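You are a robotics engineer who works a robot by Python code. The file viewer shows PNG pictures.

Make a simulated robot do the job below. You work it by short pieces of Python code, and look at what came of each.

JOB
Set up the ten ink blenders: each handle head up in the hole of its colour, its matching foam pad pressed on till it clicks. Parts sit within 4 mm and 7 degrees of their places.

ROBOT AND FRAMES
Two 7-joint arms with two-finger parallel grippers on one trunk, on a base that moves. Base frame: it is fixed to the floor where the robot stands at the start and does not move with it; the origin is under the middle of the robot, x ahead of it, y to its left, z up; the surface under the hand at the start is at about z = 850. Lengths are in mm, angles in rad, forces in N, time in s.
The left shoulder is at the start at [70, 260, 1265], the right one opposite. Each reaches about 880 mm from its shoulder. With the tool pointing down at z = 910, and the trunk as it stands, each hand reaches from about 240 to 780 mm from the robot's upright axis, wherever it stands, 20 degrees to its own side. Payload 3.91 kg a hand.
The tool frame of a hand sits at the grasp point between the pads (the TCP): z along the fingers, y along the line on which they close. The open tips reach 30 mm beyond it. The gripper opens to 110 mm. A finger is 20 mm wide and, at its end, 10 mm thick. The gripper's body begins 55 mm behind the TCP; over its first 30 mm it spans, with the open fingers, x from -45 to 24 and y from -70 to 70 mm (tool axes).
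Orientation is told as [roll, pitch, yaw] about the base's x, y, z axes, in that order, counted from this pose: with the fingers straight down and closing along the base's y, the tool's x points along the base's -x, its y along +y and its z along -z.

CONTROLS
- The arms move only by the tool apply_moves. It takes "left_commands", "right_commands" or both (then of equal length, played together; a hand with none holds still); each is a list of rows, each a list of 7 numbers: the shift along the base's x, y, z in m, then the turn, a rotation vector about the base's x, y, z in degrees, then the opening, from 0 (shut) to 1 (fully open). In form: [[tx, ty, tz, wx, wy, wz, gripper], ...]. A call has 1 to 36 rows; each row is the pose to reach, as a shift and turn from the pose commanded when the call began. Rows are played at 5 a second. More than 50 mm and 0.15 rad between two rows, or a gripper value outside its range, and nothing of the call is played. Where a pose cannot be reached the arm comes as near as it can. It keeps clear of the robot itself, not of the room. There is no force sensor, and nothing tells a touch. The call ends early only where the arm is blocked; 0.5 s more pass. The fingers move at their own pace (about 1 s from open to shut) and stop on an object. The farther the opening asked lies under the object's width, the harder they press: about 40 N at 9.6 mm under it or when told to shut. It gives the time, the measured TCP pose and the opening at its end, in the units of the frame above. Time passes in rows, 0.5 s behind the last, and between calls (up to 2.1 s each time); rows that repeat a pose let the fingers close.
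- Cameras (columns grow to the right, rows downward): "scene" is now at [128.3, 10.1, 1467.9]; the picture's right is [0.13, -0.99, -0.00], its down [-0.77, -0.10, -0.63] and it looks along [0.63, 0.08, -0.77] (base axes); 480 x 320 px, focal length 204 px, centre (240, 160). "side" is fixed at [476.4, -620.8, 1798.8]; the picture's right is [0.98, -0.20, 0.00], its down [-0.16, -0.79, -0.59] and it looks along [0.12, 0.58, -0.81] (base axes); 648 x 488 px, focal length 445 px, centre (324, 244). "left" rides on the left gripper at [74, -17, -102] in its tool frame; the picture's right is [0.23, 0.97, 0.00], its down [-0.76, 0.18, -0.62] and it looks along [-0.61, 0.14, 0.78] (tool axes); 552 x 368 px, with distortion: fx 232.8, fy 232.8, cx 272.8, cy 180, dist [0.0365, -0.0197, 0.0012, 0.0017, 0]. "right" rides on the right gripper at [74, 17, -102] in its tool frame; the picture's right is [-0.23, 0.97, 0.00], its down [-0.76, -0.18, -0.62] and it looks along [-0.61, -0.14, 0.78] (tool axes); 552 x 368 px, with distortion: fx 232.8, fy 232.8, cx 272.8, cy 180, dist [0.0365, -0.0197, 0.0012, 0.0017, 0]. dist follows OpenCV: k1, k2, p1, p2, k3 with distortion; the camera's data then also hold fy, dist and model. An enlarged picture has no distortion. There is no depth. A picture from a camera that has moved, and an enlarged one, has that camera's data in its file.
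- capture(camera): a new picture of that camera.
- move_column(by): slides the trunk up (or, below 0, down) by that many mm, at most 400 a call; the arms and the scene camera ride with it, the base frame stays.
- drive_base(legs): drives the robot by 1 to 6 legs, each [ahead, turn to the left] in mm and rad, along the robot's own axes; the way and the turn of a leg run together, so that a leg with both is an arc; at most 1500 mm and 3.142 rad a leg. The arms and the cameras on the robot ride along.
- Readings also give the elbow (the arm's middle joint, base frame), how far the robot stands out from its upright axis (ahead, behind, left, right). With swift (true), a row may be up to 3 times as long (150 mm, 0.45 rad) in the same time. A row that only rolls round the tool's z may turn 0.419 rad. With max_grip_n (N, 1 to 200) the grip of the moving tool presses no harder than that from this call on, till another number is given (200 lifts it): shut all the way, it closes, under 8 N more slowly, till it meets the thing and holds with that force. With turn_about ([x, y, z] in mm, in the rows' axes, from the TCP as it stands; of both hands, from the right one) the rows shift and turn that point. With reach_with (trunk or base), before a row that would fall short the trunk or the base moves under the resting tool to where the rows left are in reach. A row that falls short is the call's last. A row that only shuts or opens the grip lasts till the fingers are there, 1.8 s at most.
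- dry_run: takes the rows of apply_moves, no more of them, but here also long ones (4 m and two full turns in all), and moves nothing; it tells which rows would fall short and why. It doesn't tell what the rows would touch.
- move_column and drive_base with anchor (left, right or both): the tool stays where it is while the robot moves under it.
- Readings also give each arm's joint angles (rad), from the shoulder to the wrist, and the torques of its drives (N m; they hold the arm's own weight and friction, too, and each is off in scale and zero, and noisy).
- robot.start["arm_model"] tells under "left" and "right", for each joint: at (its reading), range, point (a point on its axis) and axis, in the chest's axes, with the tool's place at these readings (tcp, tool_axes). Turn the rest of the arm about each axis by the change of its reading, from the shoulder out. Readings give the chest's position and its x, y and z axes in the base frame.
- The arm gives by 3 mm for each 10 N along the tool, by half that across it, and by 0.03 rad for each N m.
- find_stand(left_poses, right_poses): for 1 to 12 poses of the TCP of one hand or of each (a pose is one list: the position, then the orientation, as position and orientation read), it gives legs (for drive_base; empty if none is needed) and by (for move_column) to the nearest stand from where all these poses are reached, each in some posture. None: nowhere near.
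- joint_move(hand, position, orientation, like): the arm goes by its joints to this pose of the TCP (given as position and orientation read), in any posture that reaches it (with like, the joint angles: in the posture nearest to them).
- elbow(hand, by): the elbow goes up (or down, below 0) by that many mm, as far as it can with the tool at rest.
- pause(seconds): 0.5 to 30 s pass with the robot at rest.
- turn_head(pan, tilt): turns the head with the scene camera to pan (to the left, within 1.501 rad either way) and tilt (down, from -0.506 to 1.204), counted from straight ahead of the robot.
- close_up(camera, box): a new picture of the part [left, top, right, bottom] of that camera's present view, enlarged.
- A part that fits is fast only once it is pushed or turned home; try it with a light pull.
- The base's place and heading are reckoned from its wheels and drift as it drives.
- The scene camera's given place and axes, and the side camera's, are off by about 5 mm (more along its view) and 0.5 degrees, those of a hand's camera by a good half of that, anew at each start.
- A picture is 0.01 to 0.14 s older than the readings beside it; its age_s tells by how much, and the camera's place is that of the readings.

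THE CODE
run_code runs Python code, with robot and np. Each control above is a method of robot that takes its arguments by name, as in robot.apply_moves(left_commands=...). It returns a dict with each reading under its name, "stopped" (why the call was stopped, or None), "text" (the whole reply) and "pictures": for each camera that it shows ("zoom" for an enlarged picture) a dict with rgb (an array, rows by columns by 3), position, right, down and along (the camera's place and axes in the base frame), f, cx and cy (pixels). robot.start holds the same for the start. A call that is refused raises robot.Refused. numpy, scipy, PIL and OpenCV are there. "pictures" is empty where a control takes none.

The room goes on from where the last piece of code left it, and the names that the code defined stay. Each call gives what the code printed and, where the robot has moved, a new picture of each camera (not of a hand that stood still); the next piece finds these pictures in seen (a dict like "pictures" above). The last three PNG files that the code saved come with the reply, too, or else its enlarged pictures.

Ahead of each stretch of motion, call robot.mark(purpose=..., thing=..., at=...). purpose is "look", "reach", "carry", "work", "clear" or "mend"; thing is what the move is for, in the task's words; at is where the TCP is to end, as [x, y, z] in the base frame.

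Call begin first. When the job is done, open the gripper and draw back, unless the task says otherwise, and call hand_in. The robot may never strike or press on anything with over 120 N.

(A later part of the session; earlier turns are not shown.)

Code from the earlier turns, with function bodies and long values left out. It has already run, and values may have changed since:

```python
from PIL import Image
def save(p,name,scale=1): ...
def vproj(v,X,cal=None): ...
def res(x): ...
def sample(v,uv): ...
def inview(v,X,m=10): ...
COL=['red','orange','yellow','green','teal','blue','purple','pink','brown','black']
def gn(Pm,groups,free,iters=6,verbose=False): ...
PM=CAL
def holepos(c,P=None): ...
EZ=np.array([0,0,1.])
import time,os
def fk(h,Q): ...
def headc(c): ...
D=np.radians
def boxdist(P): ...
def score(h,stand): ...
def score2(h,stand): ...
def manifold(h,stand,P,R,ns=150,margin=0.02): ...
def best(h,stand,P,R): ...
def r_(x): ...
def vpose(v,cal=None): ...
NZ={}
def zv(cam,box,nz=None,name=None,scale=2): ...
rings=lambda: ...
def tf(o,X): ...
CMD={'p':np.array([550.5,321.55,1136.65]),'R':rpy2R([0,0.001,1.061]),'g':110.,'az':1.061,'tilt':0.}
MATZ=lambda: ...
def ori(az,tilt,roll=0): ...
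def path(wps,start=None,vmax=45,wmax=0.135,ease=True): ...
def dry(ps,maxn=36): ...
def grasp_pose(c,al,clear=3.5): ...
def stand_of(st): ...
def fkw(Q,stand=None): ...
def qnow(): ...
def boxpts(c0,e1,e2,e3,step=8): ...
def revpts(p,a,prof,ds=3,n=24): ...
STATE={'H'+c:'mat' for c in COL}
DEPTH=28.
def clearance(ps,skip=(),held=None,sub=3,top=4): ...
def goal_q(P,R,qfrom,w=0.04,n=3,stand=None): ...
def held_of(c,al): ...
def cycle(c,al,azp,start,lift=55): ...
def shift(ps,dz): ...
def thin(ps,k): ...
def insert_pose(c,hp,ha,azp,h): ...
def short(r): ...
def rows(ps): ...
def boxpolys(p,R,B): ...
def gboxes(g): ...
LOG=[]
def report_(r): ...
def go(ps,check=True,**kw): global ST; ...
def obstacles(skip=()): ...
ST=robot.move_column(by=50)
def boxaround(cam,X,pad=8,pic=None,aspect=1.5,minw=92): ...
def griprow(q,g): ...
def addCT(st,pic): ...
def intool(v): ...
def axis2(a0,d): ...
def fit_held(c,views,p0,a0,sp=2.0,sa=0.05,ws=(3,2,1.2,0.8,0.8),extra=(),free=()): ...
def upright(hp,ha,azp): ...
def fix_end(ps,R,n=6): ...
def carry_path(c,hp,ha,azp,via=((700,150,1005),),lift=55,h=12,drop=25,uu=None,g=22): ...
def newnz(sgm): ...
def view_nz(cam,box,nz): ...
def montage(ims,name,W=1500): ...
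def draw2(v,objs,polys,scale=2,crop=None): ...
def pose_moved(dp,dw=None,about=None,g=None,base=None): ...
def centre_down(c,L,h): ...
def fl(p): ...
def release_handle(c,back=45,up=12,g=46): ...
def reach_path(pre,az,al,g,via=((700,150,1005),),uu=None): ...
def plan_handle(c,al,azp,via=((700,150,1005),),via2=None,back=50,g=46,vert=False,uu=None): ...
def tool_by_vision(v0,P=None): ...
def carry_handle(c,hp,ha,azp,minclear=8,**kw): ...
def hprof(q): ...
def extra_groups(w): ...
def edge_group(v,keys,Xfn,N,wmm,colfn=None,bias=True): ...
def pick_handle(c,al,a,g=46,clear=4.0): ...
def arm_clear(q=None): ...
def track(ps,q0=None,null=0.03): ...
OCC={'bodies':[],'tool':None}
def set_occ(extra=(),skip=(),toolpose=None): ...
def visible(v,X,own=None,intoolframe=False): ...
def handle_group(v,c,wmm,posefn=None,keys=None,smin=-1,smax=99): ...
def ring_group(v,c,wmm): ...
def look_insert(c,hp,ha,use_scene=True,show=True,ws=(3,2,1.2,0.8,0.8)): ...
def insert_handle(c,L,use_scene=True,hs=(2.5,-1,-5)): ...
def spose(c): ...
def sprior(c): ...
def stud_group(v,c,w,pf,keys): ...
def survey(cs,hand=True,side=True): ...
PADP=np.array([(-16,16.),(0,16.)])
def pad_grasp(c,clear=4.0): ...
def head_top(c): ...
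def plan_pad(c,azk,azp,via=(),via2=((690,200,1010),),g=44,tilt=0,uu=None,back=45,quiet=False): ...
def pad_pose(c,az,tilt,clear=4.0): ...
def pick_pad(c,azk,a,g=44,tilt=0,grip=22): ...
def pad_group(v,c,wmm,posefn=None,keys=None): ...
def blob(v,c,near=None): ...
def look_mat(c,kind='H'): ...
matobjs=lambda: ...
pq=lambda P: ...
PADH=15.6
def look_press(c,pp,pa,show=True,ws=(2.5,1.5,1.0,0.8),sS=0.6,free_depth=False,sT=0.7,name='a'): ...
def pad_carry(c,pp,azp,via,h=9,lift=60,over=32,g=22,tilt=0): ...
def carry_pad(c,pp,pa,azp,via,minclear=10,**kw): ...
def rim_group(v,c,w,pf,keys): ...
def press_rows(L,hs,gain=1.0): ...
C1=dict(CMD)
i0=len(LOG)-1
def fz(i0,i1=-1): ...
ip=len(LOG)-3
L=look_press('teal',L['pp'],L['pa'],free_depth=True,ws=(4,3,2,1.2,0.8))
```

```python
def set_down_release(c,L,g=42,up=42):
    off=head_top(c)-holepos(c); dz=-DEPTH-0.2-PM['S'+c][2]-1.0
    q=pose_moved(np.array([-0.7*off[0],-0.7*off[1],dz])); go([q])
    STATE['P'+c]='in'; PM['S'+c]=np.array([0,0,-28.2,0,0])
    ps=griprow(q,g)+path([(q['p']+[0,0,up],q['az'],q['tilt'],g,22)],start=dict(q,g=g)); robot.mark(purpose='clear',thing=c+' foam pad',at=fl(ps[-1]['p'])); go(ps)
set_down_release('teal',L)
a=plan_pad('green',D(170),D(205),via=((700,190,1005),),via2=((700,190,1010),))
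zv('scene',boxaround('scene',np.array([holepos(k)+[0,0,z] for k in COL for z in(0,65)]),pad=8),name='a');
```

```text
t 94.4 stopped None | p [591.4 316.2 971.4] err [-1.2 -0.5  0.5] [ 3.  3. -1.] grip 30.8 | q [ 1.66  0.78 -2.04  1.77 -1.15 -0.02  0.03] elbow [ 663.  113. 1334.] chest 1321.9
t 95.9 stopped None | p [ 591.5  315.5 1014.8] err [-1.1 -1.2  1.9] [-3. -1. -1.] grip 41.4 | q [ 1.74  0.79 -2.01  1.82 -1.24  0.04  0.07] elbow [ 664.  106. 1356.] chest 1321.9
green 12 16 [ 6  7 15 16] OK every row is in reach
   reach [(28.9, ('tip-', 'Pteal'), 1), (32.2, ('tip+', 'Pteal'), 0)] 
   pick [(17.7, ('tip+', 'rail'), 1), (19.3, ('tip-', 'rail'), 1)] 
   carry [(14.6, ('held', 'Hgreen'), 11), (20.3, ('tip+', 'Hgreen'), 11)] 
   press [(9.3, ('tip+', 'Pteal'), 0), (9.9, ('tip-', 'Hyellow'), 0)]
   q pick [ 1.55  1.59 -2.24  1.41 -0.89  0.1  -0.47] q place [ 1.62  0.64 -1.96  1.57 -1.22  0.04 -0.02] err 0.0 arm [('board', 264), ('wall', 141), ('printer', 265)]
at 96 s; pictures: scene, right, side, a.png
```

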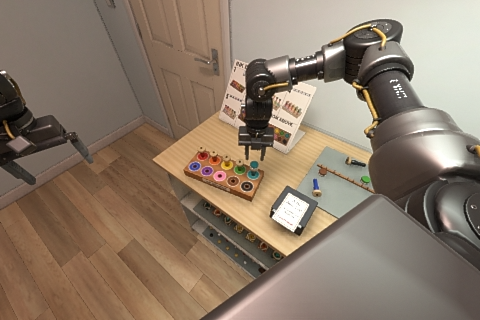

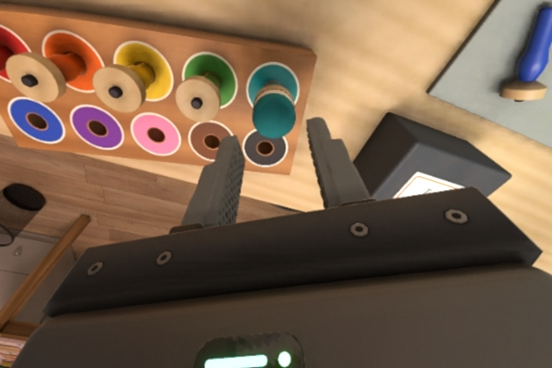

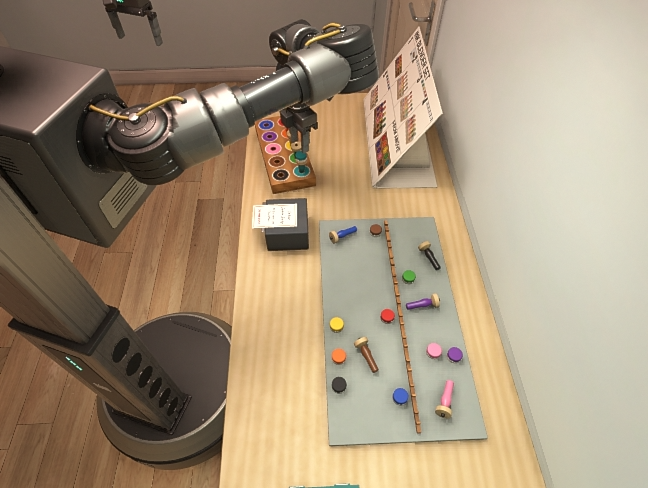

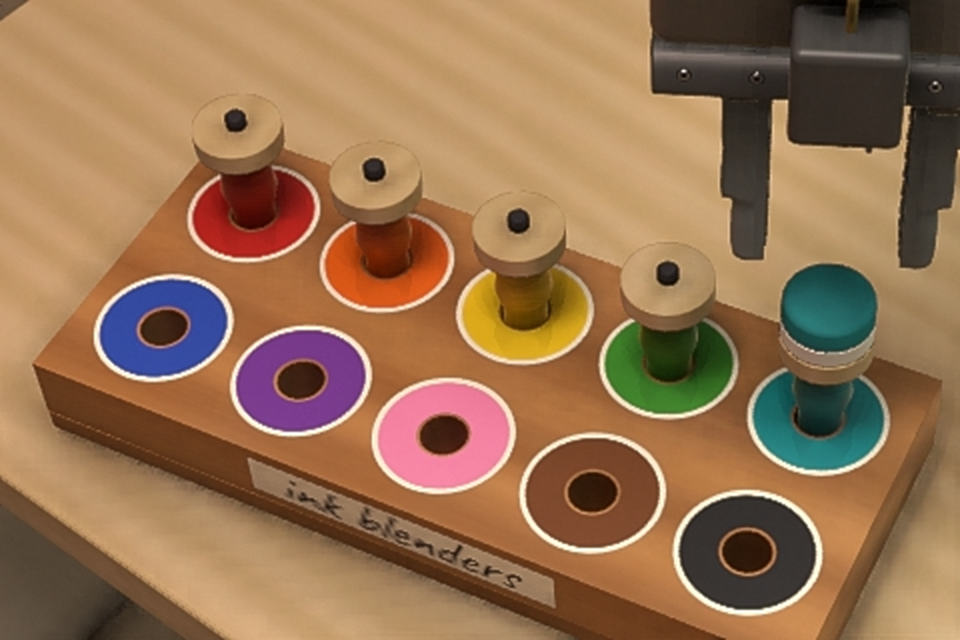

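```python
CMD['p']=CMD['p']+[-0.6,0.2,0.4]
def pad_in_hand(c):
    k1=newnz([0.9,0.9,0.9,2,2,2]); vA=view_nz('right',[215,105,335,195],k1); vB=view_nz('right',[270,0,552,190],k1); vC=view_nz('right',[0,0,282,190],k1)
    PM['Pq']=PM['P'+c].copy(); pq=lambda P:(np.r_[P['Pq'],P['PQ'][0]],EZ)
    pt,Rt=tool_by_vision(vA); PM['Pq']=(pt+Rt@np.array([0,0,22.]))[:2]
    for w in (3,2,1.2,0.8,0.6):
        set_occ(toolpose=(*tool_by_vision(vA),ST['right_grip_width']))
        G=[pad_group(vA,c,w,pq,['Pq'])]+[handle_group(v,k,w) for v in(vB,vC) for k in COL if STATE['H'+k]=='mat' and inview(v,headc(k),0)]+[pad_group(v,k,w) for v in(vB,vC) for k in COL if STATE['P'+k]=='mat']
        G=[g for g in G if g]; gn(PM,G+[NZ[k1]],['Pq',k1],3)
    OCC.update(bodies=[],tool=None); pt,Rt=tool_by_vision(vA); pp=Rt.T@(pq(PM)[0]-pt); pa=Rt.T@EZ; r_=G[0][1](PM)
    print('pad in tool',pp.round(2),pa,PM[k1].round(1),len(G),len(r_),np.median(np.abs(r_)).round(2)); assert np.median(np.abs(r_))<0.2 and abs(pp[0])<4
    return pp,pa
def fetch_pad(c,azk,azp,a,via2,g=44,**kw):
    pick_pad(c,azk,a,g); pp,pa=pad_in_hand(c); return carry_pad(c,pp,pa,azp,via2,**kw)
def press_pad(c,L,deep=-8.5):
    robot.mark(purpose='work',thing=c+' foam pad',at=fl(CMD['p']-[0,0,9])); i0=len(LOG)-1
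    go(press_rows(L,(6,3,0))); L=look_press(c,L['pp'],L['pa'],ws=(4,2.5,1.5,1.0,0.8),name='a')
    assert L['e'][2]<2.6 and np.hypot(*L['e'][:2])<1.3,L['e']
    C1=dict(CMD); h1=L['e'][2]
    go(press_rows(L,(-2.5,-5.5,deep),gain=0)); print('force',fz(i0)); L=look_press(c,L['pp'],L['pa'],sT=1.5,name='b'); assert L['e'][2]<1.2
    go([pose_moved(np.array([0,0,-h1+1]),base=C1),pose_moved(np.array([0,0,6-h1]),base=C1)])
    PM['S'+c]=np.array([0,0,-25.,0,0]); L=look_press(c,L['pp'],L['pa'],free_depth=True,ws=(4,3,2,1.2,0.8),name='c')
    return L
a=plan_pad('green',D(170),D(205),via=((700,190,1005),),via2=((700,190,1012),))
L=fetch_pad('green',D(170),D(205),a,((700,190,1012),))
```

```text
green 12 16 [ 6  7 15 16] OK every row is in reach
   reach [(29.2, ('tip-', 'Pteal'), 1), (32.4, ('tip+', 'Pteal'), 0)] 
   pick [(17.7, ('tip+', 'rail'), 1), (19.3, ('tip-', 'rail'), 1)] 
   carry [(14.6, ('held', 'Hgreen'), 11), (20.3, ('tip+', 'Hgreen'), 11)] 
   press [(9.3, ('tip+', 'Pteal'), 0), (9.9, ('tip-', 'Hyellow'), 0)]
   q pick [ 1.55  1.59 -2.24  1.41 -0.89  0.1  -0.47] q place [ 1.62  0.64 -1.96  1.57 -1.22  0.04 -0.02] err 0.0 arm [('board', 264), ('wall', 141), ('printer', 265)]
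t 98.8 stopped None | p [800.  -77.6 938.4] err [ 0.7 -0.1  0.4] [ 2.  1. -0.] grip 43.8 | q [ 1.63  1.67 -2.08  1.47 -1.12  0.04 -0.53] elbow [ 636. -214. 1304.] chest 1320.6
look green edges 123 median 0.07 tool by vision - cmd [-0.3   0.38  0.41] nz [-1.2  0.3  0.9 -0.  -0.4 -4.9]
t 100.6 stopped None | p [798.7 -78.5 893.1] err [-0.8 -0.8  0.3] [ 0.  1. -0.] grip 30.5 | q [ 1.52  1.59 -2.2   1.42 -0.9   0.1  -0.48] elbow [ 648. -192. 1304.] chest 1320.6
pad in tool [ 0.94 -0.11 17.86] [-0.002 -0.001 -1.   ] [-0.8  0.4  0.1 -1.4  1.5 -0.9] 4 106 0.07
carry 16 [(14.6, ('held', 'Hgreen'), 12), (20.1, ('tip-', 'Hgreen'), 12), (20.2, ('tip+', 'Hgreen'), 12)]
t 104.3 stopped None | p [586.9 374.4 979.6] err [ 0.1 -0.1 -0.6] [2. 5. 0.] grip 30.5 | q [ 1.63  0.64 -1.99  1.58 -1.18  0.05 -0.  ] elbow [ 644.  164. 1337.] chest 1325.9
pad-head [ 0.53 -0.78  9.99] lean pad [0.6 0. ] handle [-0.5 -0. ] depth -28.31 | slip [0.04 0.05 0.02] | tool-cmd [ 0.64 -0.61  0.99] nz [-0.1 -0.4 -1.5 -1.9  0.2 -0.2] [(26, 0.13), (59, 0.39), None, (16, 0.05), None, (90, 0.1), (64, 0.06)]
at 104 s; pictures: scene, right, side, a.png
```

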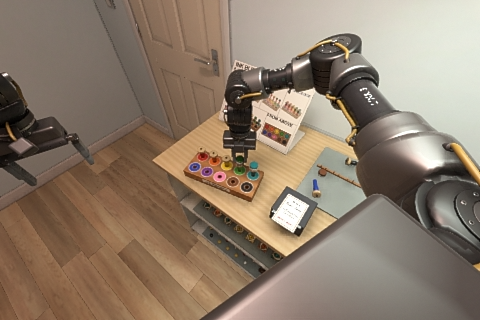

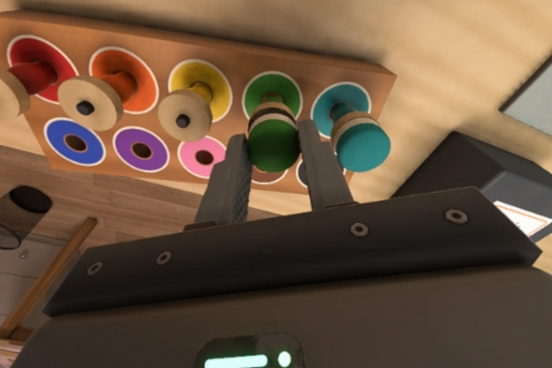

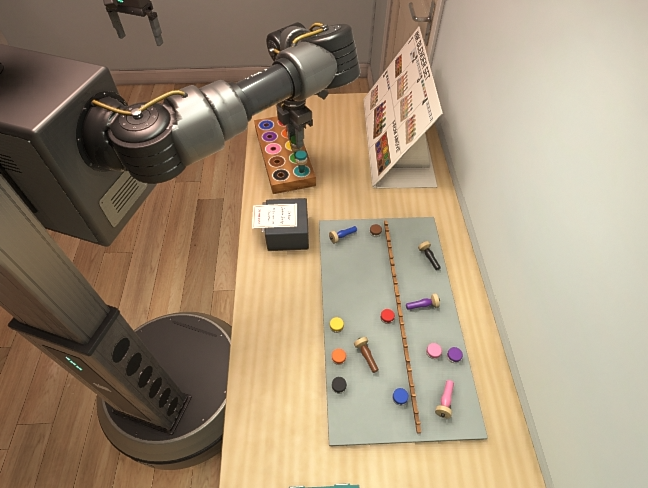

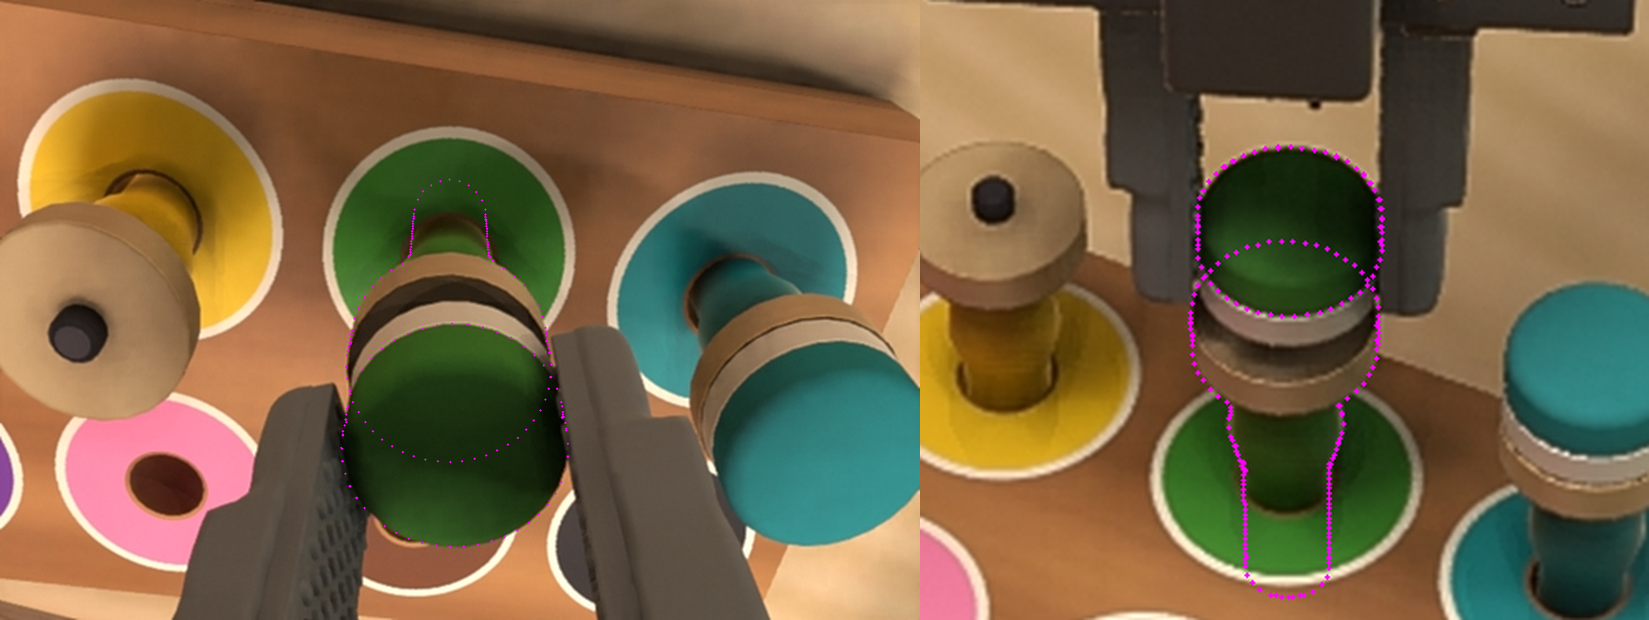

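```python
def stack3(name='d'):
    ims=[Image.open(n+'.png') for n in 'abc']; ims=[i.crop((250,130,660,620)) for i in ims]+[i.crop((1080,130,1490,620)) for i in ims[1:]]
    im=Image.new('RGB',(410*len(ims),490))
    for j,i in enumerate(ims): im.paste(i,(410*j,0))
    for n in 'abc': os.remove(n+'.png')
    im.save(name+'.png')
L=press_pad('green',L); stack3()
```

```text
t 105.4 stopped None | p [586.4 375.3 970.6] err [ 0.1 -0.   0.4] [ 1.  0. -2.] grip 30.5 | q [ 1.61  0.63 -1.99  1.57 -1.17  0.04 -0.01] elbow [ 642.  165. 1328.] chest 1325.9
pad-head [-0.05  0.05  0.99] lean pad [0.8 0. ] handle [-1.4  0.4] depth -28.31 | slip [ 0.03 -0.   -0.01] | tool-cmd [-0.08 -0.24  1.94] nz [-0.5 -0.6 -0.9 -2.9  1.7 -0.7] [(18, 0.15), (36, 0.32), None, (12, 0.63), None, (96, 0.12), (69, 0.06)]
t 106.1 stopped None | p [585.1 375.3 970.5] err [-1.2 -0.   9.8] [ 2. -8.  1.] grip 30.5 | q [ 1.61  0.62 -1.99  1.55 -1.17  0.03 -0.01] elbow [ 636.  165. 1326.] chest 1326.9
force 21.9
pad-head [-0.18  0.01  0.39] lean pad [0.5 0.1] handle [-1.4  1.1] depth -28.37 | slip [ 0.03 -0.02 -0.18] | tool-cmd [-0.62  0.56 10.57] nz [-0.8  0.2 -0.9 -2.   1.7  1.2] [(19, 0.05), (37, 0.16), None, None, None, (88, 0.14), (69, 0.06)]
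t 107.0 stopped None | p [585.5 375.6 974.7] err [-0.8  0.3 -0.5] [ 2. -5.  1.] grip 30.5 | q [ 1.62  0.63 -1.99  1.57 -1.18  0.04 -0.  ] elbow [ 641.  161. 1331.] chest 1326.2
pad-head [-0.27  0.14  0.45] lean pad [0.9 0.1] handle [-1.1  1.2] depth -24.4 | slip [-0.   -0.03 -0.15] | tool-cmd [-0.27  0.91 -0.03] nz [-0.4 -0.4 -0.6 -2.8 -0.1 -2.8] [(17, 0.05), (36, 0.17), None, None, None, (86, 0.1), (71, 0.06)]
at 107 s; pictures: scene, right, side
```

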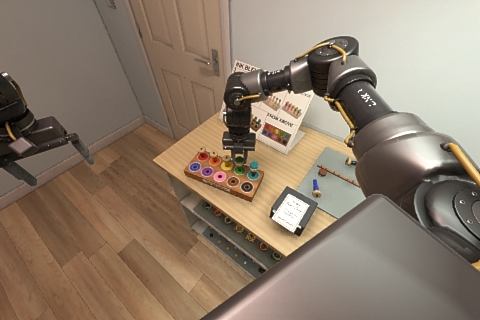

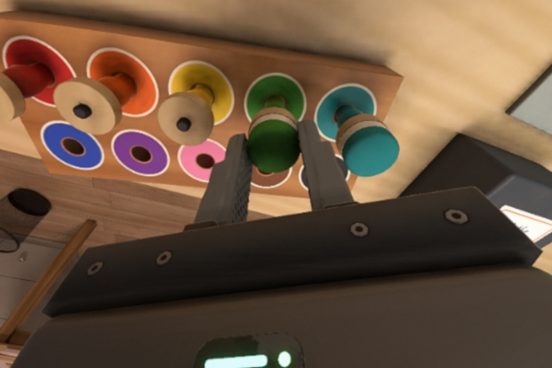

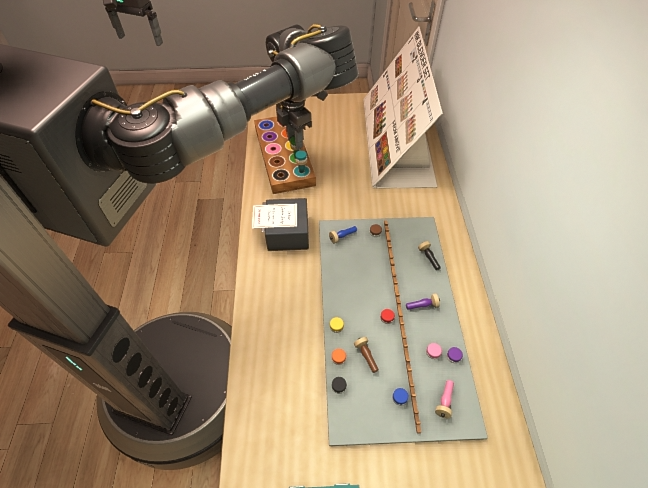

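View /workdir/runs/start0/d.png

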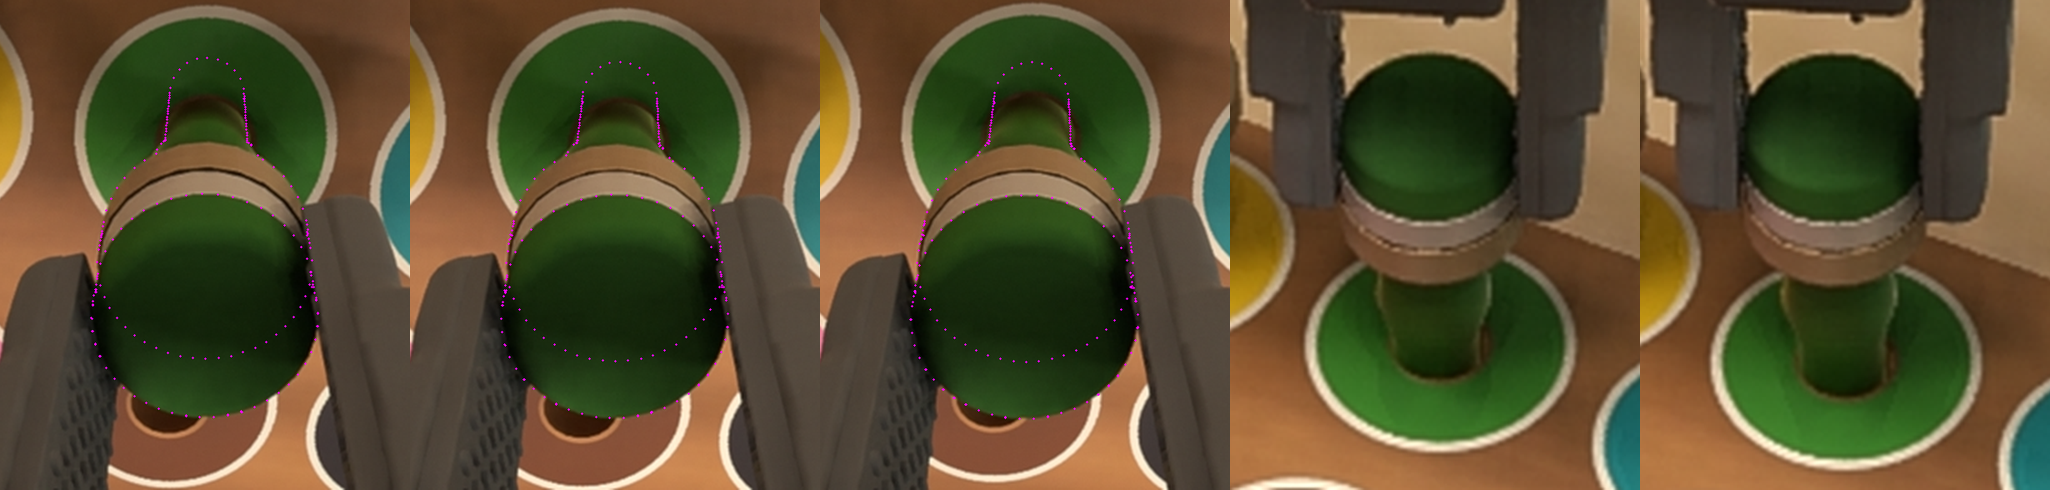

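```python
IMS={}
def montage(ims,name,W=1500):
    h=min(620,max(i.height for i in ims)); ims=[i.resize((int(i.width*h/i.height),h),Image.LANCZOS) for i in ims]
    im=Image.new('RGB',(sum(i.width for i in ims),h)); x=0
    for i in ims: im.paste(i,(x,0)); x+=i.width
    IMS[name]=im
    if name[0]!='_': im.save(name+'.png')
def press_pad(c,L,deep=-8.5):
    robot.mark(purpose='work',thing=c+' foam pad',at=fl(CMD['p']-[0,0,9])); i0=len(LOG)-1
    go(press_rows(L,(6,3,0))); L=look_press(c,L['pp'],L['pa'],ws=(4,2.5,1.5,1.0,0.8),name='_a')
    if not(L['e'][2]<2.6 and np.hypot(*L['e'][:2])<1.3): IMS['_a'].save('a.png'); raise RuntimeError('not on the stud')
    C1=dict(CMD); h1=L['e'][2]
    go(press_rows(L,(-2.5,-5.5,deep),gain=0)); print('force',fz(i0)); L=look_press(c,L['pp'],L['pa'],sT=1.5,name='_b'); assert L['e'][2]<1.2
    go([pose_moved(np.array([0,0,-h1+1]),base=C1),pose_moved(np.array([0,0,6.5-h1]),base=C1)])
    PM['S'+c]=np.array([0,0,-25.,0,0]); L=look_press(c,L['pp'],L['pa'],free_depth=True,ws=(4,3,2,1.2,0.8),name='_c')
    ims=[IMS[n] for n in('_a','_b','_c')]; ims=[i.crop((250,130,660,620)) for i in ims]+[i.crop((1080,130,1490,620)) for i in ims[2:]]
    montage(ims,'d'); L['holds']=L['e'][2]<0.9 and PM['S'+c][2]>-26; print('HOLDS',L['holds'])
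    return L
set_down_release('green',L)
a=plan_pad('yellow',D(185),D(205),via=((660,190,1010),),via2=((660,190,1012),))
```

```text
t 107.6 stopped None | p [585.9 374.5 970.1] err [-1.3  0.1 -0.3] [2. 1. 0.] grip 30.5 | q [ 1.61  0.63 -1.99  1.56 -1.18  0.04 -0.01] elbow [ 641.  166. 1328.] chest 1326.3
t 108.9 stopped None | p [ 587.3  374.4 1012.1] err [ 0.1 -0.  -0.3] [2. 1. 0.] grip 41.5 | q [ 1.7   0.65 -1.99  1.62 -1.23  0.09  0.02] elbow [ 641.  160. 1352.] chest 1325.8
yellow 14 18 [ 7  8 17 18] OK every row is in reach
   reach [(28.8, ('tip-', 'Pteal'), 2), (29.1, ('tip+', 'Pteal'), 1)] 
   pick [(22.3, ('fing+', 'Hbrown'), 1), (27.4, ('tip+', 'Hbrown'), 1)] 
   carry [(15.2, ('held', 'Hyellow'), 13), (20.6, ('tip-', 'Hyellow'), 13)] 
   press [(8.9, ('tip+', 'Pgreen'), 0), (10.2, ('tip-', 'Horange'), 0)]
   q pick [ 1.66  2.16 -2.31  2.05 -0.99 -0.34 -0.79] q place [ 1.55  0.49 -1.85  1.29 -1.29  0.06 -0.13] err 0.0 arm [('board', 441), ('wall', 307), ('printer', 236)]
at 109 s; pictures: scene, right, side
```

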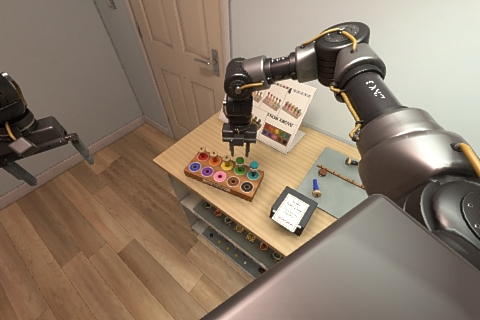

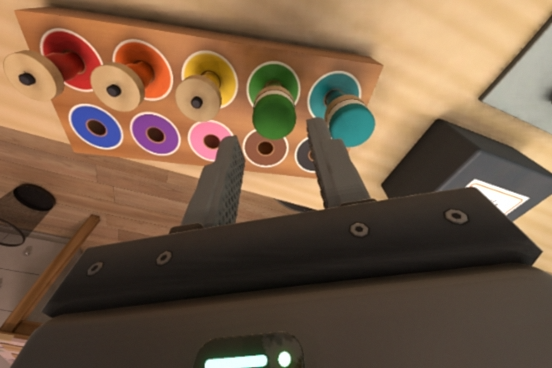

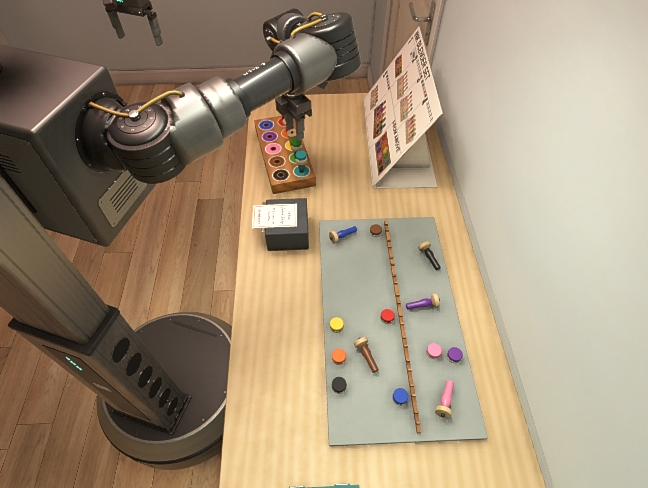

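```python
L=fetch_pad('yellow',D(185),D(205),a,((670,190,1012),))
assert np.hypot(*L['e'][:2])<3 and L['e'][2]>6.5
L=press_pad('yellow',L)
if L['holds']:
    set_down_release('yellow',L)
    a=plan_pad('orange',D(195),D(205),via=((680,190,1010),),via2=((680,190,1012),))
```

```text
t 112.2 stopped None | p [ 597.5 -174.8  937.2] err [ 0.4 -2.7 -0.8] [3. 1. 0.] grip 43.6 | q [ 1.47  2.19 -2.07  2.16 -1.04 -0.26 -0.71] elbow [ 496. -349. 1325.] chest 1318.2
look yellow edges 123 median 0.06 tool by vision - cmd [ 0.31 -2.28  0.33] nz [-0.3  1.1 -0.7 -1.6  1.8 -3.7]
t 114.0 stopped None | p [ 597.6 -171.9  890.8] err [ 0.7 -1.1 -2. ] [3. 3. 0.] grip 31.0 | q [ 1.59  2.13 -2.3   2.06 -0.92 -0.32 -0.77] elbow [ 512. -339. 1295.] chest 1320.2
pad in tool [-1.09 -0.2  15.9 ] [-0.002 -0.001 -1.   ] [-1.4 -0.4 -0.8 -0.4  0.8 -0.7] 4 122 0.11
carry 18 [(15.2, ('held', 'Hyellow'), 14), (18.7, ('tip-', 'Hyellow'), 14), (19.2, ('tip+', 'Hyellow'), 14)]
t 118.1 stopped None | p [583.4 433.2 975.4] err [-1.1  0.4 -2.8] [0. 0. 2.] grip 31.0 | q [ 1.6   0.48 -1.97  1.31 -1.2   0.12 -0.1 ] elbow [ 609.  212. 1324.] chest 1325.4
pad-head [0.63 0.24 8.43] lean pad [0.2 0.4] handle [-0.9 -0.2] depth -28.36 | slip [ 0.14  0.05 -0.26] | tool-cmd [ 0.28  0.49 -0.87] nz [ 0.  -1.8 -0.9 -1.1  1.5  0.3] [(26, 0.04), (63, 0.27), None, (15, 0.03), None, (97, 0.12), (96, 0.06)]
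t 119.2 stopped None | p [583.3 432.9 969.5] err [-0.6  0.3 -0.2] [0. 0. 2.] grip 31.0 | q [ 1.58  0.48 -1.97  1.3  -1.19  0.11 -0.1 ] elbow [ 606.  211. 1316.] chest 1325.4
pad-head [-0.25  0.03  1.76] lean pad [0.4 0.5] handle [-1.5  0.2] depth -28.42 | slip [ 0.05  0.01 -0.02] | tool-cmd [-0.33  1.01  0.79] nz [-0.7 -0.7 -2.  -1.7 -0.2 -0.3] [(31, 0.04), (55, 0.34), None, (8, 0.03), None, (97, 0.14), (95, 0.06)]
t 120.2 stopped None | p [582.2 433.  969.2] err [-1.7  0.4  9.7] [ 1. -7. -1.] grip 31.0 | q [ 1.61  0.47 -2.02  1.32 -1.16  0.14 -0.08] elbow [ 608.  214. 1320.] chest 1318.8
force 21.0
pad-head [-0.03  0.15  0.41] lean pad [0.2 0.3] handle [-2.2  0.5] depth -28.4 | slip [-0.01  0.   -0.03] | tool-cmd [-1.04  1.31  9.66] nz [-1.6  0.  -0.8 -2.6  0.9 -0.6] [(32, 0.06), (54, 0.32), None, None, None, (97, 0.16), (100, 0.07)]
t 121.3 stopped None | p [584.2 433.2 974.3] err [ 0.3  0.6 -0.2] [-0.  1.  2.] grip 31.0 | q [ 1.62  0.48 -2.01  1.33 -1.18  0.14 -0.08] elbow [ 611.  212. 1324.] chest 1318.6
pad-head [0.47 0.31 2.46] lean pad [0.6 0.3] handle [-1.4  0.1] depth -25.05 | slip [-0.04 -0.02  0.05] | tool-cmd [0.41 1.   0.13] nz [-1.5 -0.3  0.3 -1.6  1.2 -0.1] [(28, 0.09), (56, 0.41), None, None, None, (97, 0.13), (99, 0.06)]
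HOLDS False
at 121 s; pictures: scene, right, side, a.png, d.png
```

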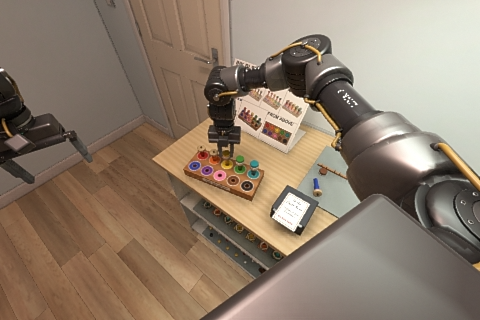

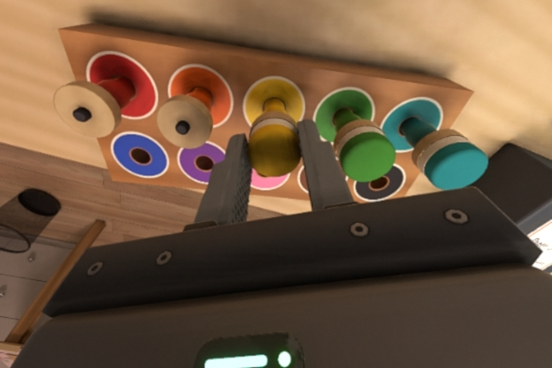

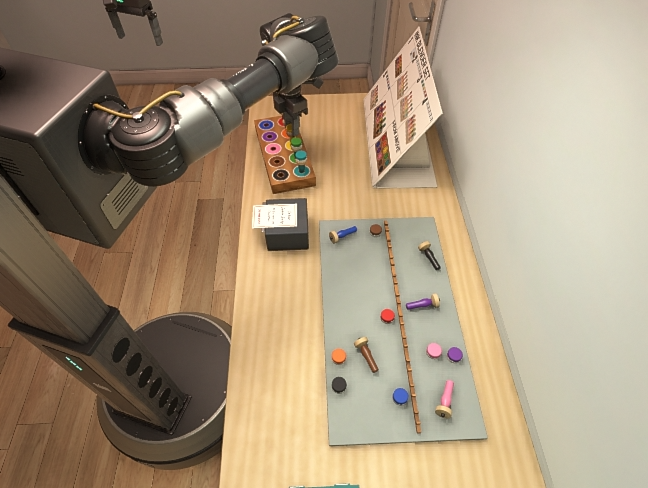

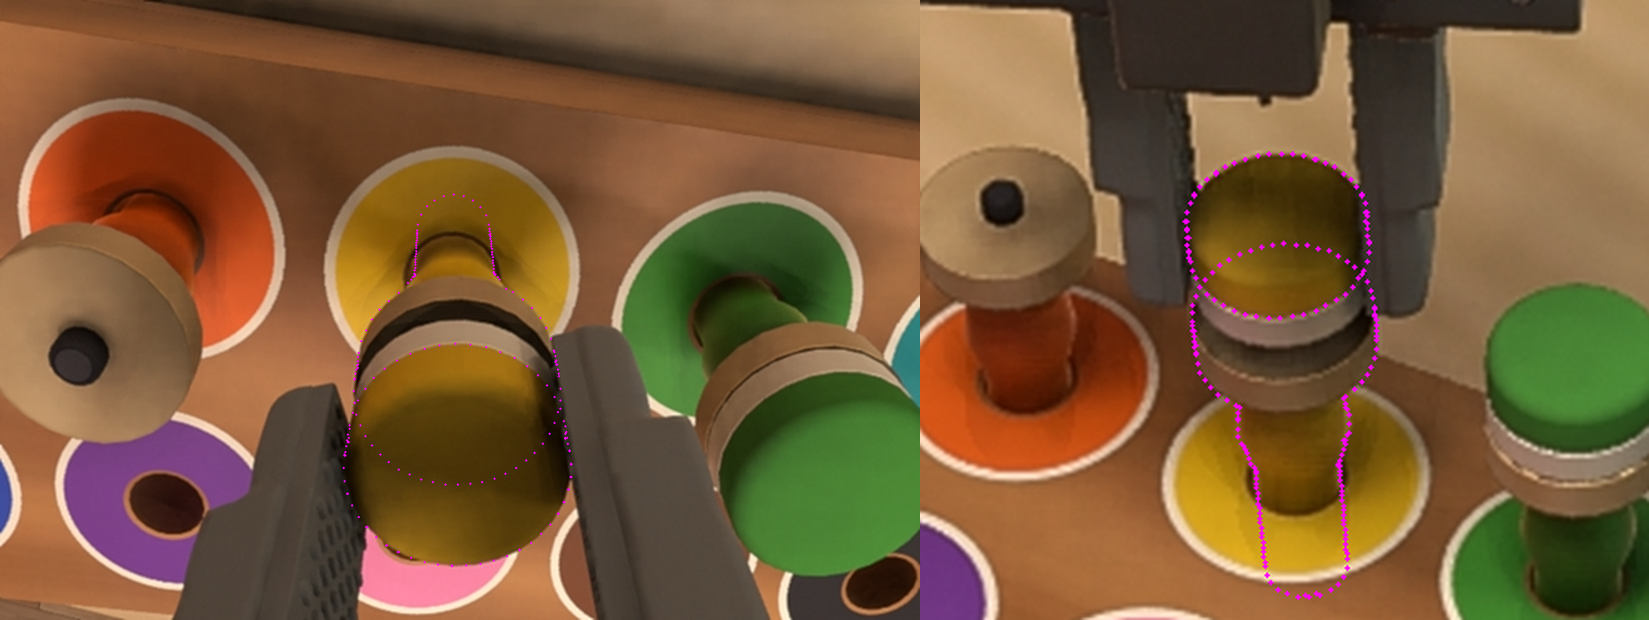

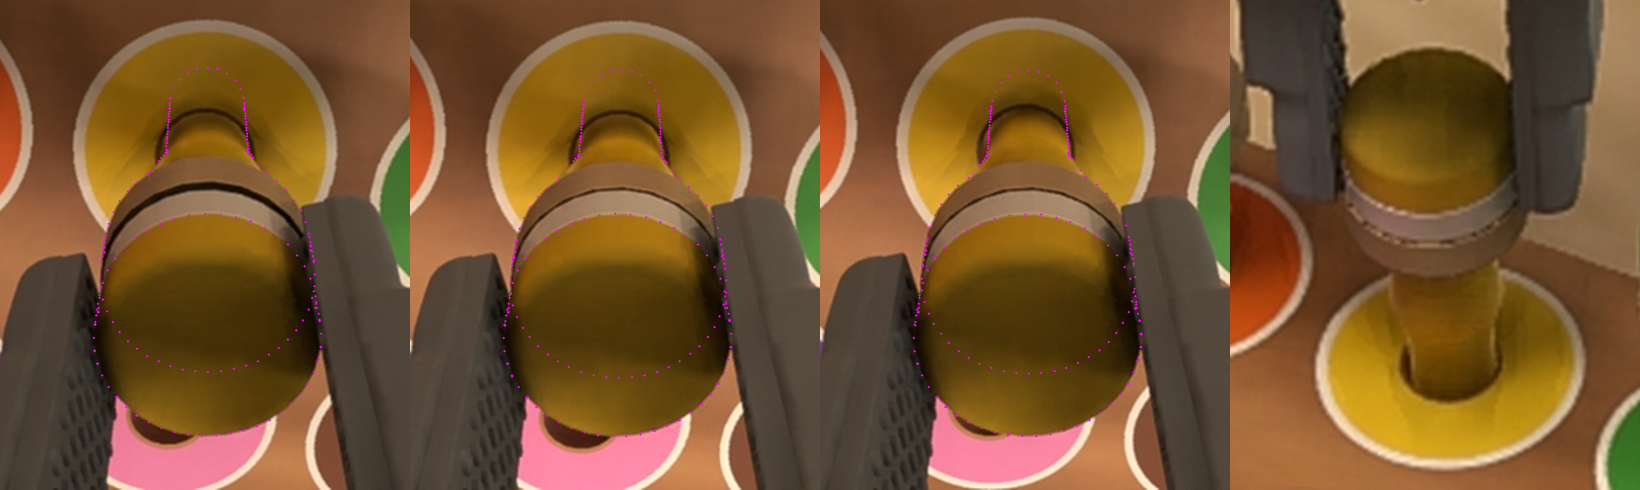

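```python
def gapw(pp,pa):
    v=intool(zv('right',[235,85,327,146])); out=[]; zs=np.arange(-4,9,0.1)
    for ph in np.radians(np.arange(-25,26,5)):
        u=np.array([np.cos(ph),np.sin(ph),0]); X=pp-(PADH+zs)[:,None]*pa+16.4*u; b=sample(v,vproj(v,X)).sum(-1)
        ref=np.median(b[zs<-2]); out.append(np.clip(1-b/(0.7*ref),0,1)[(zs>-2)&(zs<5)].sum()*0.1)
    return round(float(np.median(out)),2),v
g_,v_=gapw(L['pp'],L['pa']); print('dark width',g_); save(v_,'b.png')
PM['Syellow']=np.array([0,0,-23.,-0.02,0]); L=look_press('yellow',L['pp'],L['pa'],free_depth=True,ws=(2,1.2,0.8))
```

```text
dark width 0.72
pad-head [0.58 0.32 2.52] lean pad [0.5 0.3] handle [-1.6  0. ] depth -25.06 | slip [ 0.02 -0.01 -0.05] | tool-cmd [0.39 0.99 0.13] nz [-1.5 -0.2  0.3 -1.2  1.2 -0.1] [(28, 0.07), (58, 0.41), None, None, None, (97, 0.16), (93, 0.05)]
at 121 s; pictures: b.png, a.png
```

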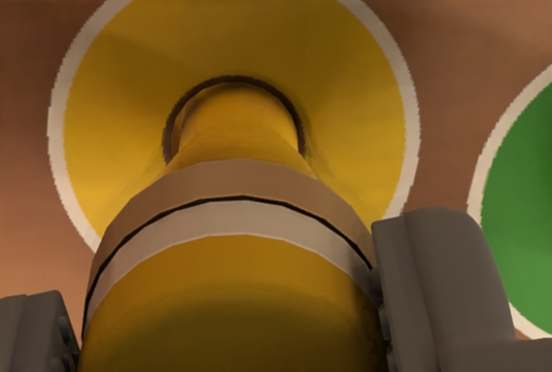

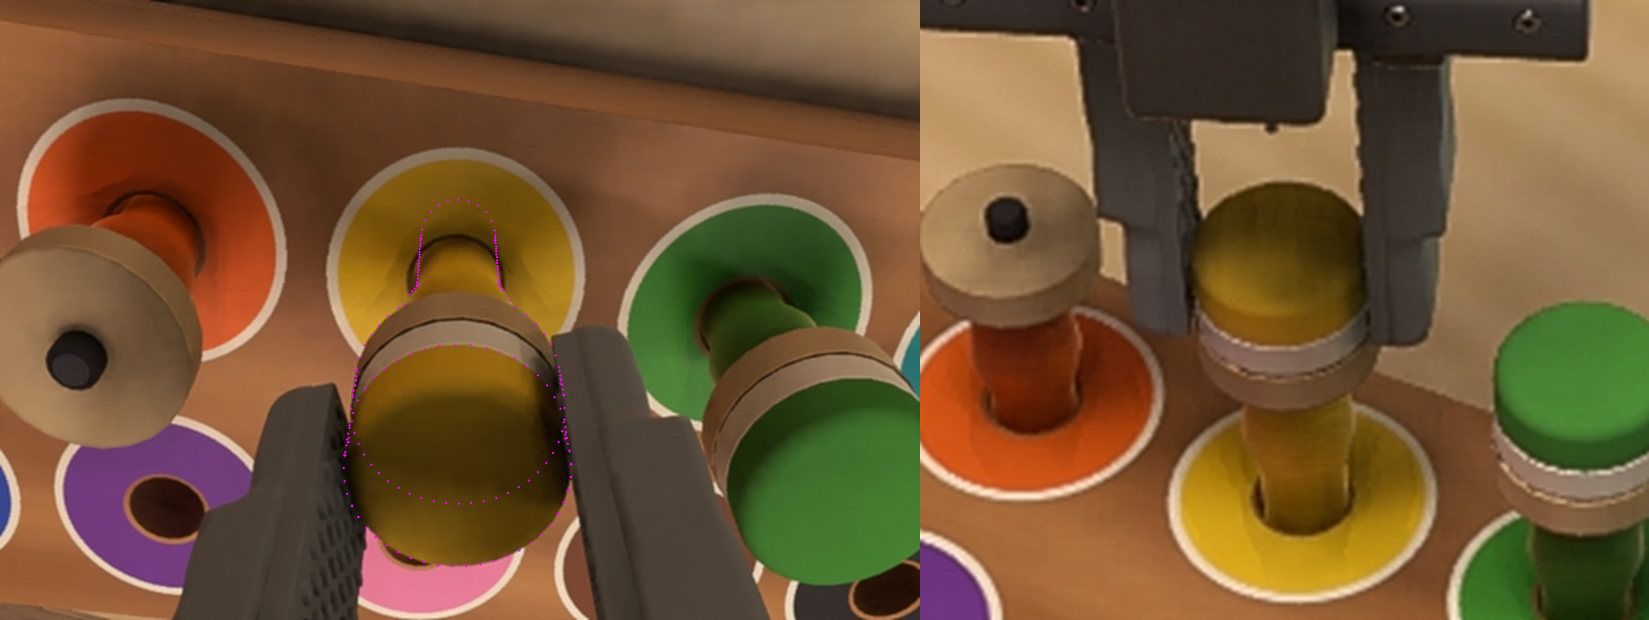

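```python
def lifted(c,L):
    PM['S'+c][2]=L['top'][2]-PADH-0.4-PM['HQ'][8]-holepos(c)[2]; return PM['S'+c][2]+28.3
def press_pad(c,L,deep=-8.5):
    robot.mark(purpose='work',thing=c+' foam pad',at=fl(CMD['p']-[0,0,9])); i0=len(LOG)-1
    go(press_rows(L,(6,3,0))); L=look_press(c,L['pp'],L['pa'],ws=(4,2.5,1.5,1.0,0.8),name='_a'); g0=gapw(L['pp'],L['pa'])[0]
    if not(L['e'][2]<2.8 and np.hypot(*L['e'][:2])<1.3): IMS['_a'].save('a.png'); raise RuntimeError('not on the stud')
    C1=dict(CMD); h1=L['e'][2]
    go(press_rows(L,(-2.5,-5.5,deep),gain=0)); print('force',fz(i0)); L=look_press(c,L['pp'],L['pa'],sT=1.5,name='_b'); g1=gapw(L['pp'],L['pa'])[0]; assert L['e'][2]<1.2
    go([pose_moved(np.array([0,0,-h1+1]),base=C1),pose_moved(np.array([0,0,6.5-h1]),base=C1)])
    PM['S'+c][2]=-23.5; L=look_press(c,L['pp'],L['pa'],free_depth=True,ws=(3,2,1.2,0.8),name='_c'); g2=gapw(L['pp'],L['pa'])[0]; up=lifted(c,L)
    ims=[IMS[n] for n in('_a','_b','_c')]; ims=[i.crop((250,130,660,620)) for i in ims]+[i.crop((1080,130,1490,620)) for i in ims[2:]]
    montage(ims,'d'); L['holds']=bool(g2<g1+0.3 and g2<1.0 and up>3); print('joint width: set on',g0,'pressed',g1,'pulled',g2,'lifted',round(up,1),'HOLDS',L['holds'])
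    return L
def carry_pad(c,pp,pa,azp,via,minclear=10,**kw):
    cp=pad_carry(c,pp,azp,via,**kw); cl=clearance(cp[1:-1],held=(pp,pa,PADP),sub=0,top=3); print('carry',len(cp),cl); assert cl[0][0]>minclear
    robot.mark(purpose='carry',thing=c+' foam pad',at=fl(cp[-1]['p']-[0,0,9])); go(cp)
    return look_press(c,pp,pa,show=2,name='_e')
def pad_cycle(c,azk,azp,a,via2,g=44,**kw):
    L=fetch_pad(c,azk,azp,a,via2,g,**kw)
    if not(np.hypot(*L['e'][:2])<3.5 and L['e'][2]>6): IMS['_e'].save('a.png'); raise RuntimeError('look')
    L=press_pad(c,L)
    if L['holds']: set_down_release(c,L)
    return L
print(lifted('yellow',L)); set_down_release('yellow',L)
a=plan_pad('orange',D(195),D(205),via=((680,190,1010),),via2=((680,190,1012),))
```

```text
5.324948449961813
t 121.9 stopped None | p [584.  432.8 967.8] err [-0.8  0.1 -0.4] [-0.  1.  2.] grip 31.0 | q [ 1.62  0.48 -2.01  1.32 -1.17  0.14 -0.08] elbow [ 609.  213. 1324.] chest 1318.7
t 123.3 stopped None | p [ 586.3  432.1 1009. ] err [ 1.5 -0.6 -1.2] [5. 2. 3.] grip 41.6 | q [ 1.68  0.49 -1.99  1.36 -1.23  0.17 -0.07] elbow [ 616.  203. 1347.] chest 1318.6
orange 18 21 [ 9 10 21 22] OK every row is in reach
   reach [(27.1, ('tip+', 'Pgreen'), 0), (27.1, ('tip-', 'Pyellow'), 0)] 
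   pick [(15.0, ('tip+', 'Pblack'), 1), (15.1, ('fing+', 'Pblack'), 1)] 
   carry [(15.2, ('held', 'Horange'), 16), (20.7, ('tip-', 'Horange'), 16)] 
   press [(9.0, ('tip+', 'Pyellow'), 0), (10.1, ('tip-', 'Hred'), 0)]
   q pick [ 1.62  2.35 -2.22  1.95 -1.   -0.25 -1.23] q place [ 1.56  0.31 -1.91  0.97 -1.28  0.19 -0.25] err 0.0 arm [('board', 509), ('wall', 315), ('printer', 298)]
at 123 s; pictures: scene, right, side
```

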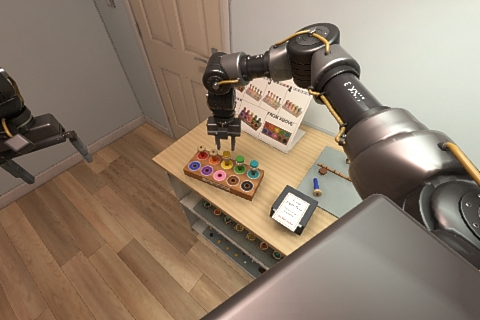

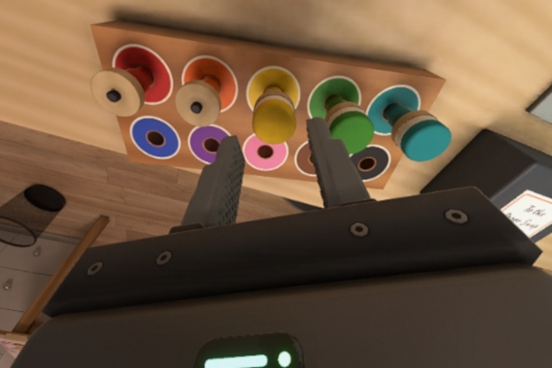

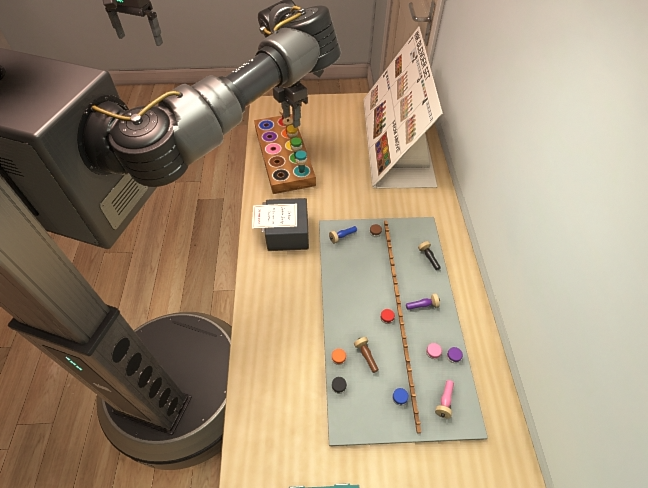

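```python
L=pad_cycle('orange',D(195),D(205),a,((680,190,1012),))
if L['holds']: a=plan_pad('red',D(172),D(205),via=((690,200,1010),),via2=((690,220,1012),))
```

```text
t 127.3 stopped None | p [ 584.6 -249.1  937.8] err [-1.6 -0.9 -0.2] [1. 0. 5.] grip 44.0 | q [ 1.46  2.35 -2.11  2.04 -0.97 -0.19 -1.16] elbow [ 443. -375. 1337.] chest 1324.1
look orange edges 123 median 0.05 tool by vision - cmd [-0.75  0.7   0.07] nz [-2.  -0.1 -1.2  0.  -0.9 -2. ]
t 129.1 stopped None | p [ 585.8 -248.3  893.4] err [-0.8  0.3  0.4] [2. 1. 3.] grip 30.8 | q [ 1.56  2.31 -2.28  1.95 -0.89 -0.23 -1.22] elbow [ 452. -372. 1309.] chest 1324.0
pad in tool [-0.29 -0.12 18.53] [-0.002 -0.001 -1.   ] [-0.3  0.3 -0.5  0.   1.2 -0.3] 3 111 0.09
carry 21 [(15.2, ('held', 'Horange'), 17), (21.1, ('tip+', 'Pyellow'), 17), (21.1, ('tip-', 'Horange'), 17)]
t 133.9 stopped None | p [578.1 489.9 979.9] err [-1.7 -0.6 -0.8] [-4. -4.  2.] grip 30.8 | q [ 1.58  0.29 -1.99  0.99 -1.23  0.23 -0.21] elbow [ 561.  266. 1314.] chest 1323.7
pad-head [-0.41 -0.01  8.42] lean pad [0.1 0.4] handle [-0.9 -0.3] depth -28.42 | slip [ 0.13  0.01 -0.19] | tool-cmd [-0.84  0.08 -0.81] nz [-0.6 -1.5 -0.2 -4.7 -0.3 -0.2] [(25, 0.06), (64, 0.37), None, (17, 0.04), None, (91, 0.07), (95, 0.06)]
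t 134.7 stopped None | p [579.5 488.9 972.3] err [-0.7 -1.6 -0. ] [-4. -4.  2.] grip 30.8 | q [ 1.57  0.29 -2.    0.97 -1.22  0.23 -0.22] elbow [ 561.  265. 1309.] chest 1323.7
pad-head [0.51 0.39 2.01] lean pad [0.2 0.5] handle [-1.  -0.2] depth -28.44 | slip [ 0.07  0.01 -0.07] | tool-cmd [-0.38  0.53  1.13] nz [-0.7  0.5  0.6 -3.9  1.7 -1.4] [(26, 0.05), (62, 0.38), None, None, None, (90, 0.09), (96, 0.05)]
t 135.6 stopped None | p [578.  489.3 972.1] err [-2.2 -1.2 10.3] [ 3. -7.  0.] grip 30.8 | q [ 1.56  0.28 -2.    0.96 -1.21  0.23 -0.23] elbow [ 561.  265. 1310.] chest 1324.0
force 22.4
pad-head [0.12 0.16 0.51] lean pad [0.2 0.2] handle [-1.4  0.3] depth -28.45 | slip [ 0.03 -0.   -0.03] | tool-cmd [-1.12  0.64 10.08] nz [-0.8  0.2  0.5 -3.   2.7 -0.3] [(24, 0.03), (57, 0.29), None, None, None, (90, 0.11), (90, 0.05)]
t 136.4 stopped None | p [579.9 490.5 975.9] err [-0.3 -0.  -0.9] [0. 1. 0.] grip 30.8 | q [ 1.57  0.29 -1.99  0.97 -1.22  0.23 -0.22] elbow [ 561.  260. 1310.] chest 1324.2
pad-head [0.71 0.24 2.18] lean pad [0.6 0.4] handle [-1.3  0.1] depth -25.96 | slip [-0.01  0.    0.06] | tool-cmd [-0.21  0.5  -0.7 ] nz [-0.8 -1.2 -0.2 -2.8  0.5 -0.6] [(27, 0.06), (55, 0.48), None, None, None, (89, 0.1), (97, 0.05)]
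joint width: set on 1.24 pressed 0.89 pulled 0.87 lifted 4.1 HOLDS True
t 136.9 stopped None | p [580.  490.4 971.8] err [-0.6 -0.3 -0. ] [-2.  1.  2.] grip 30.8 | q [ 1.57  0.29 -2.    0.96 -1.21  0.24 -0.23] elbow [ 561.  266. 1309.] chest 1324.3
t 138.3 stopped None | p [ 580.3  491.3 1012.9] err [-0.3  0.6 -0.9] [-2.  1.  0.] grip 41.7 | q [ 1.64  0.31 -1.97  1.01 -1.28  0.25 -0.22] elbow [ 566.  261. 1337.] chest 1324.2
red 17 21 [ 9 10 21 22] OK every row is in reach
   reach [(30.4, ('tip-', 'Pyellow'), 2), (30.6, ('tip+', 'Pyellow'), 1)] 
   pick [(17.3, ('tip+', 'rail'), 1), (17.6, ('tip-', 'rail'), 1)] 
   carry [(14.7, ('held', 'Hred'), 16), (20.2, ('tip-', 'Hred'), 16)] 
   press [(9.1, ('tip+', 'Porange'), 0), (13.0, ('fing+', 'Porange'), 0)]
   q pick [ 1.62  1.93 -2.25  1.65 -0.94 -0.07 -0.66] q place [ 1.52 -0.03 -2.39  0.4  -1.13  0.71 -0.33] err 0.0 arm [('board', 382), ('wall', 202), ('printer', 271)]
at 138 s; pictures: scene, right, side, d.png
```

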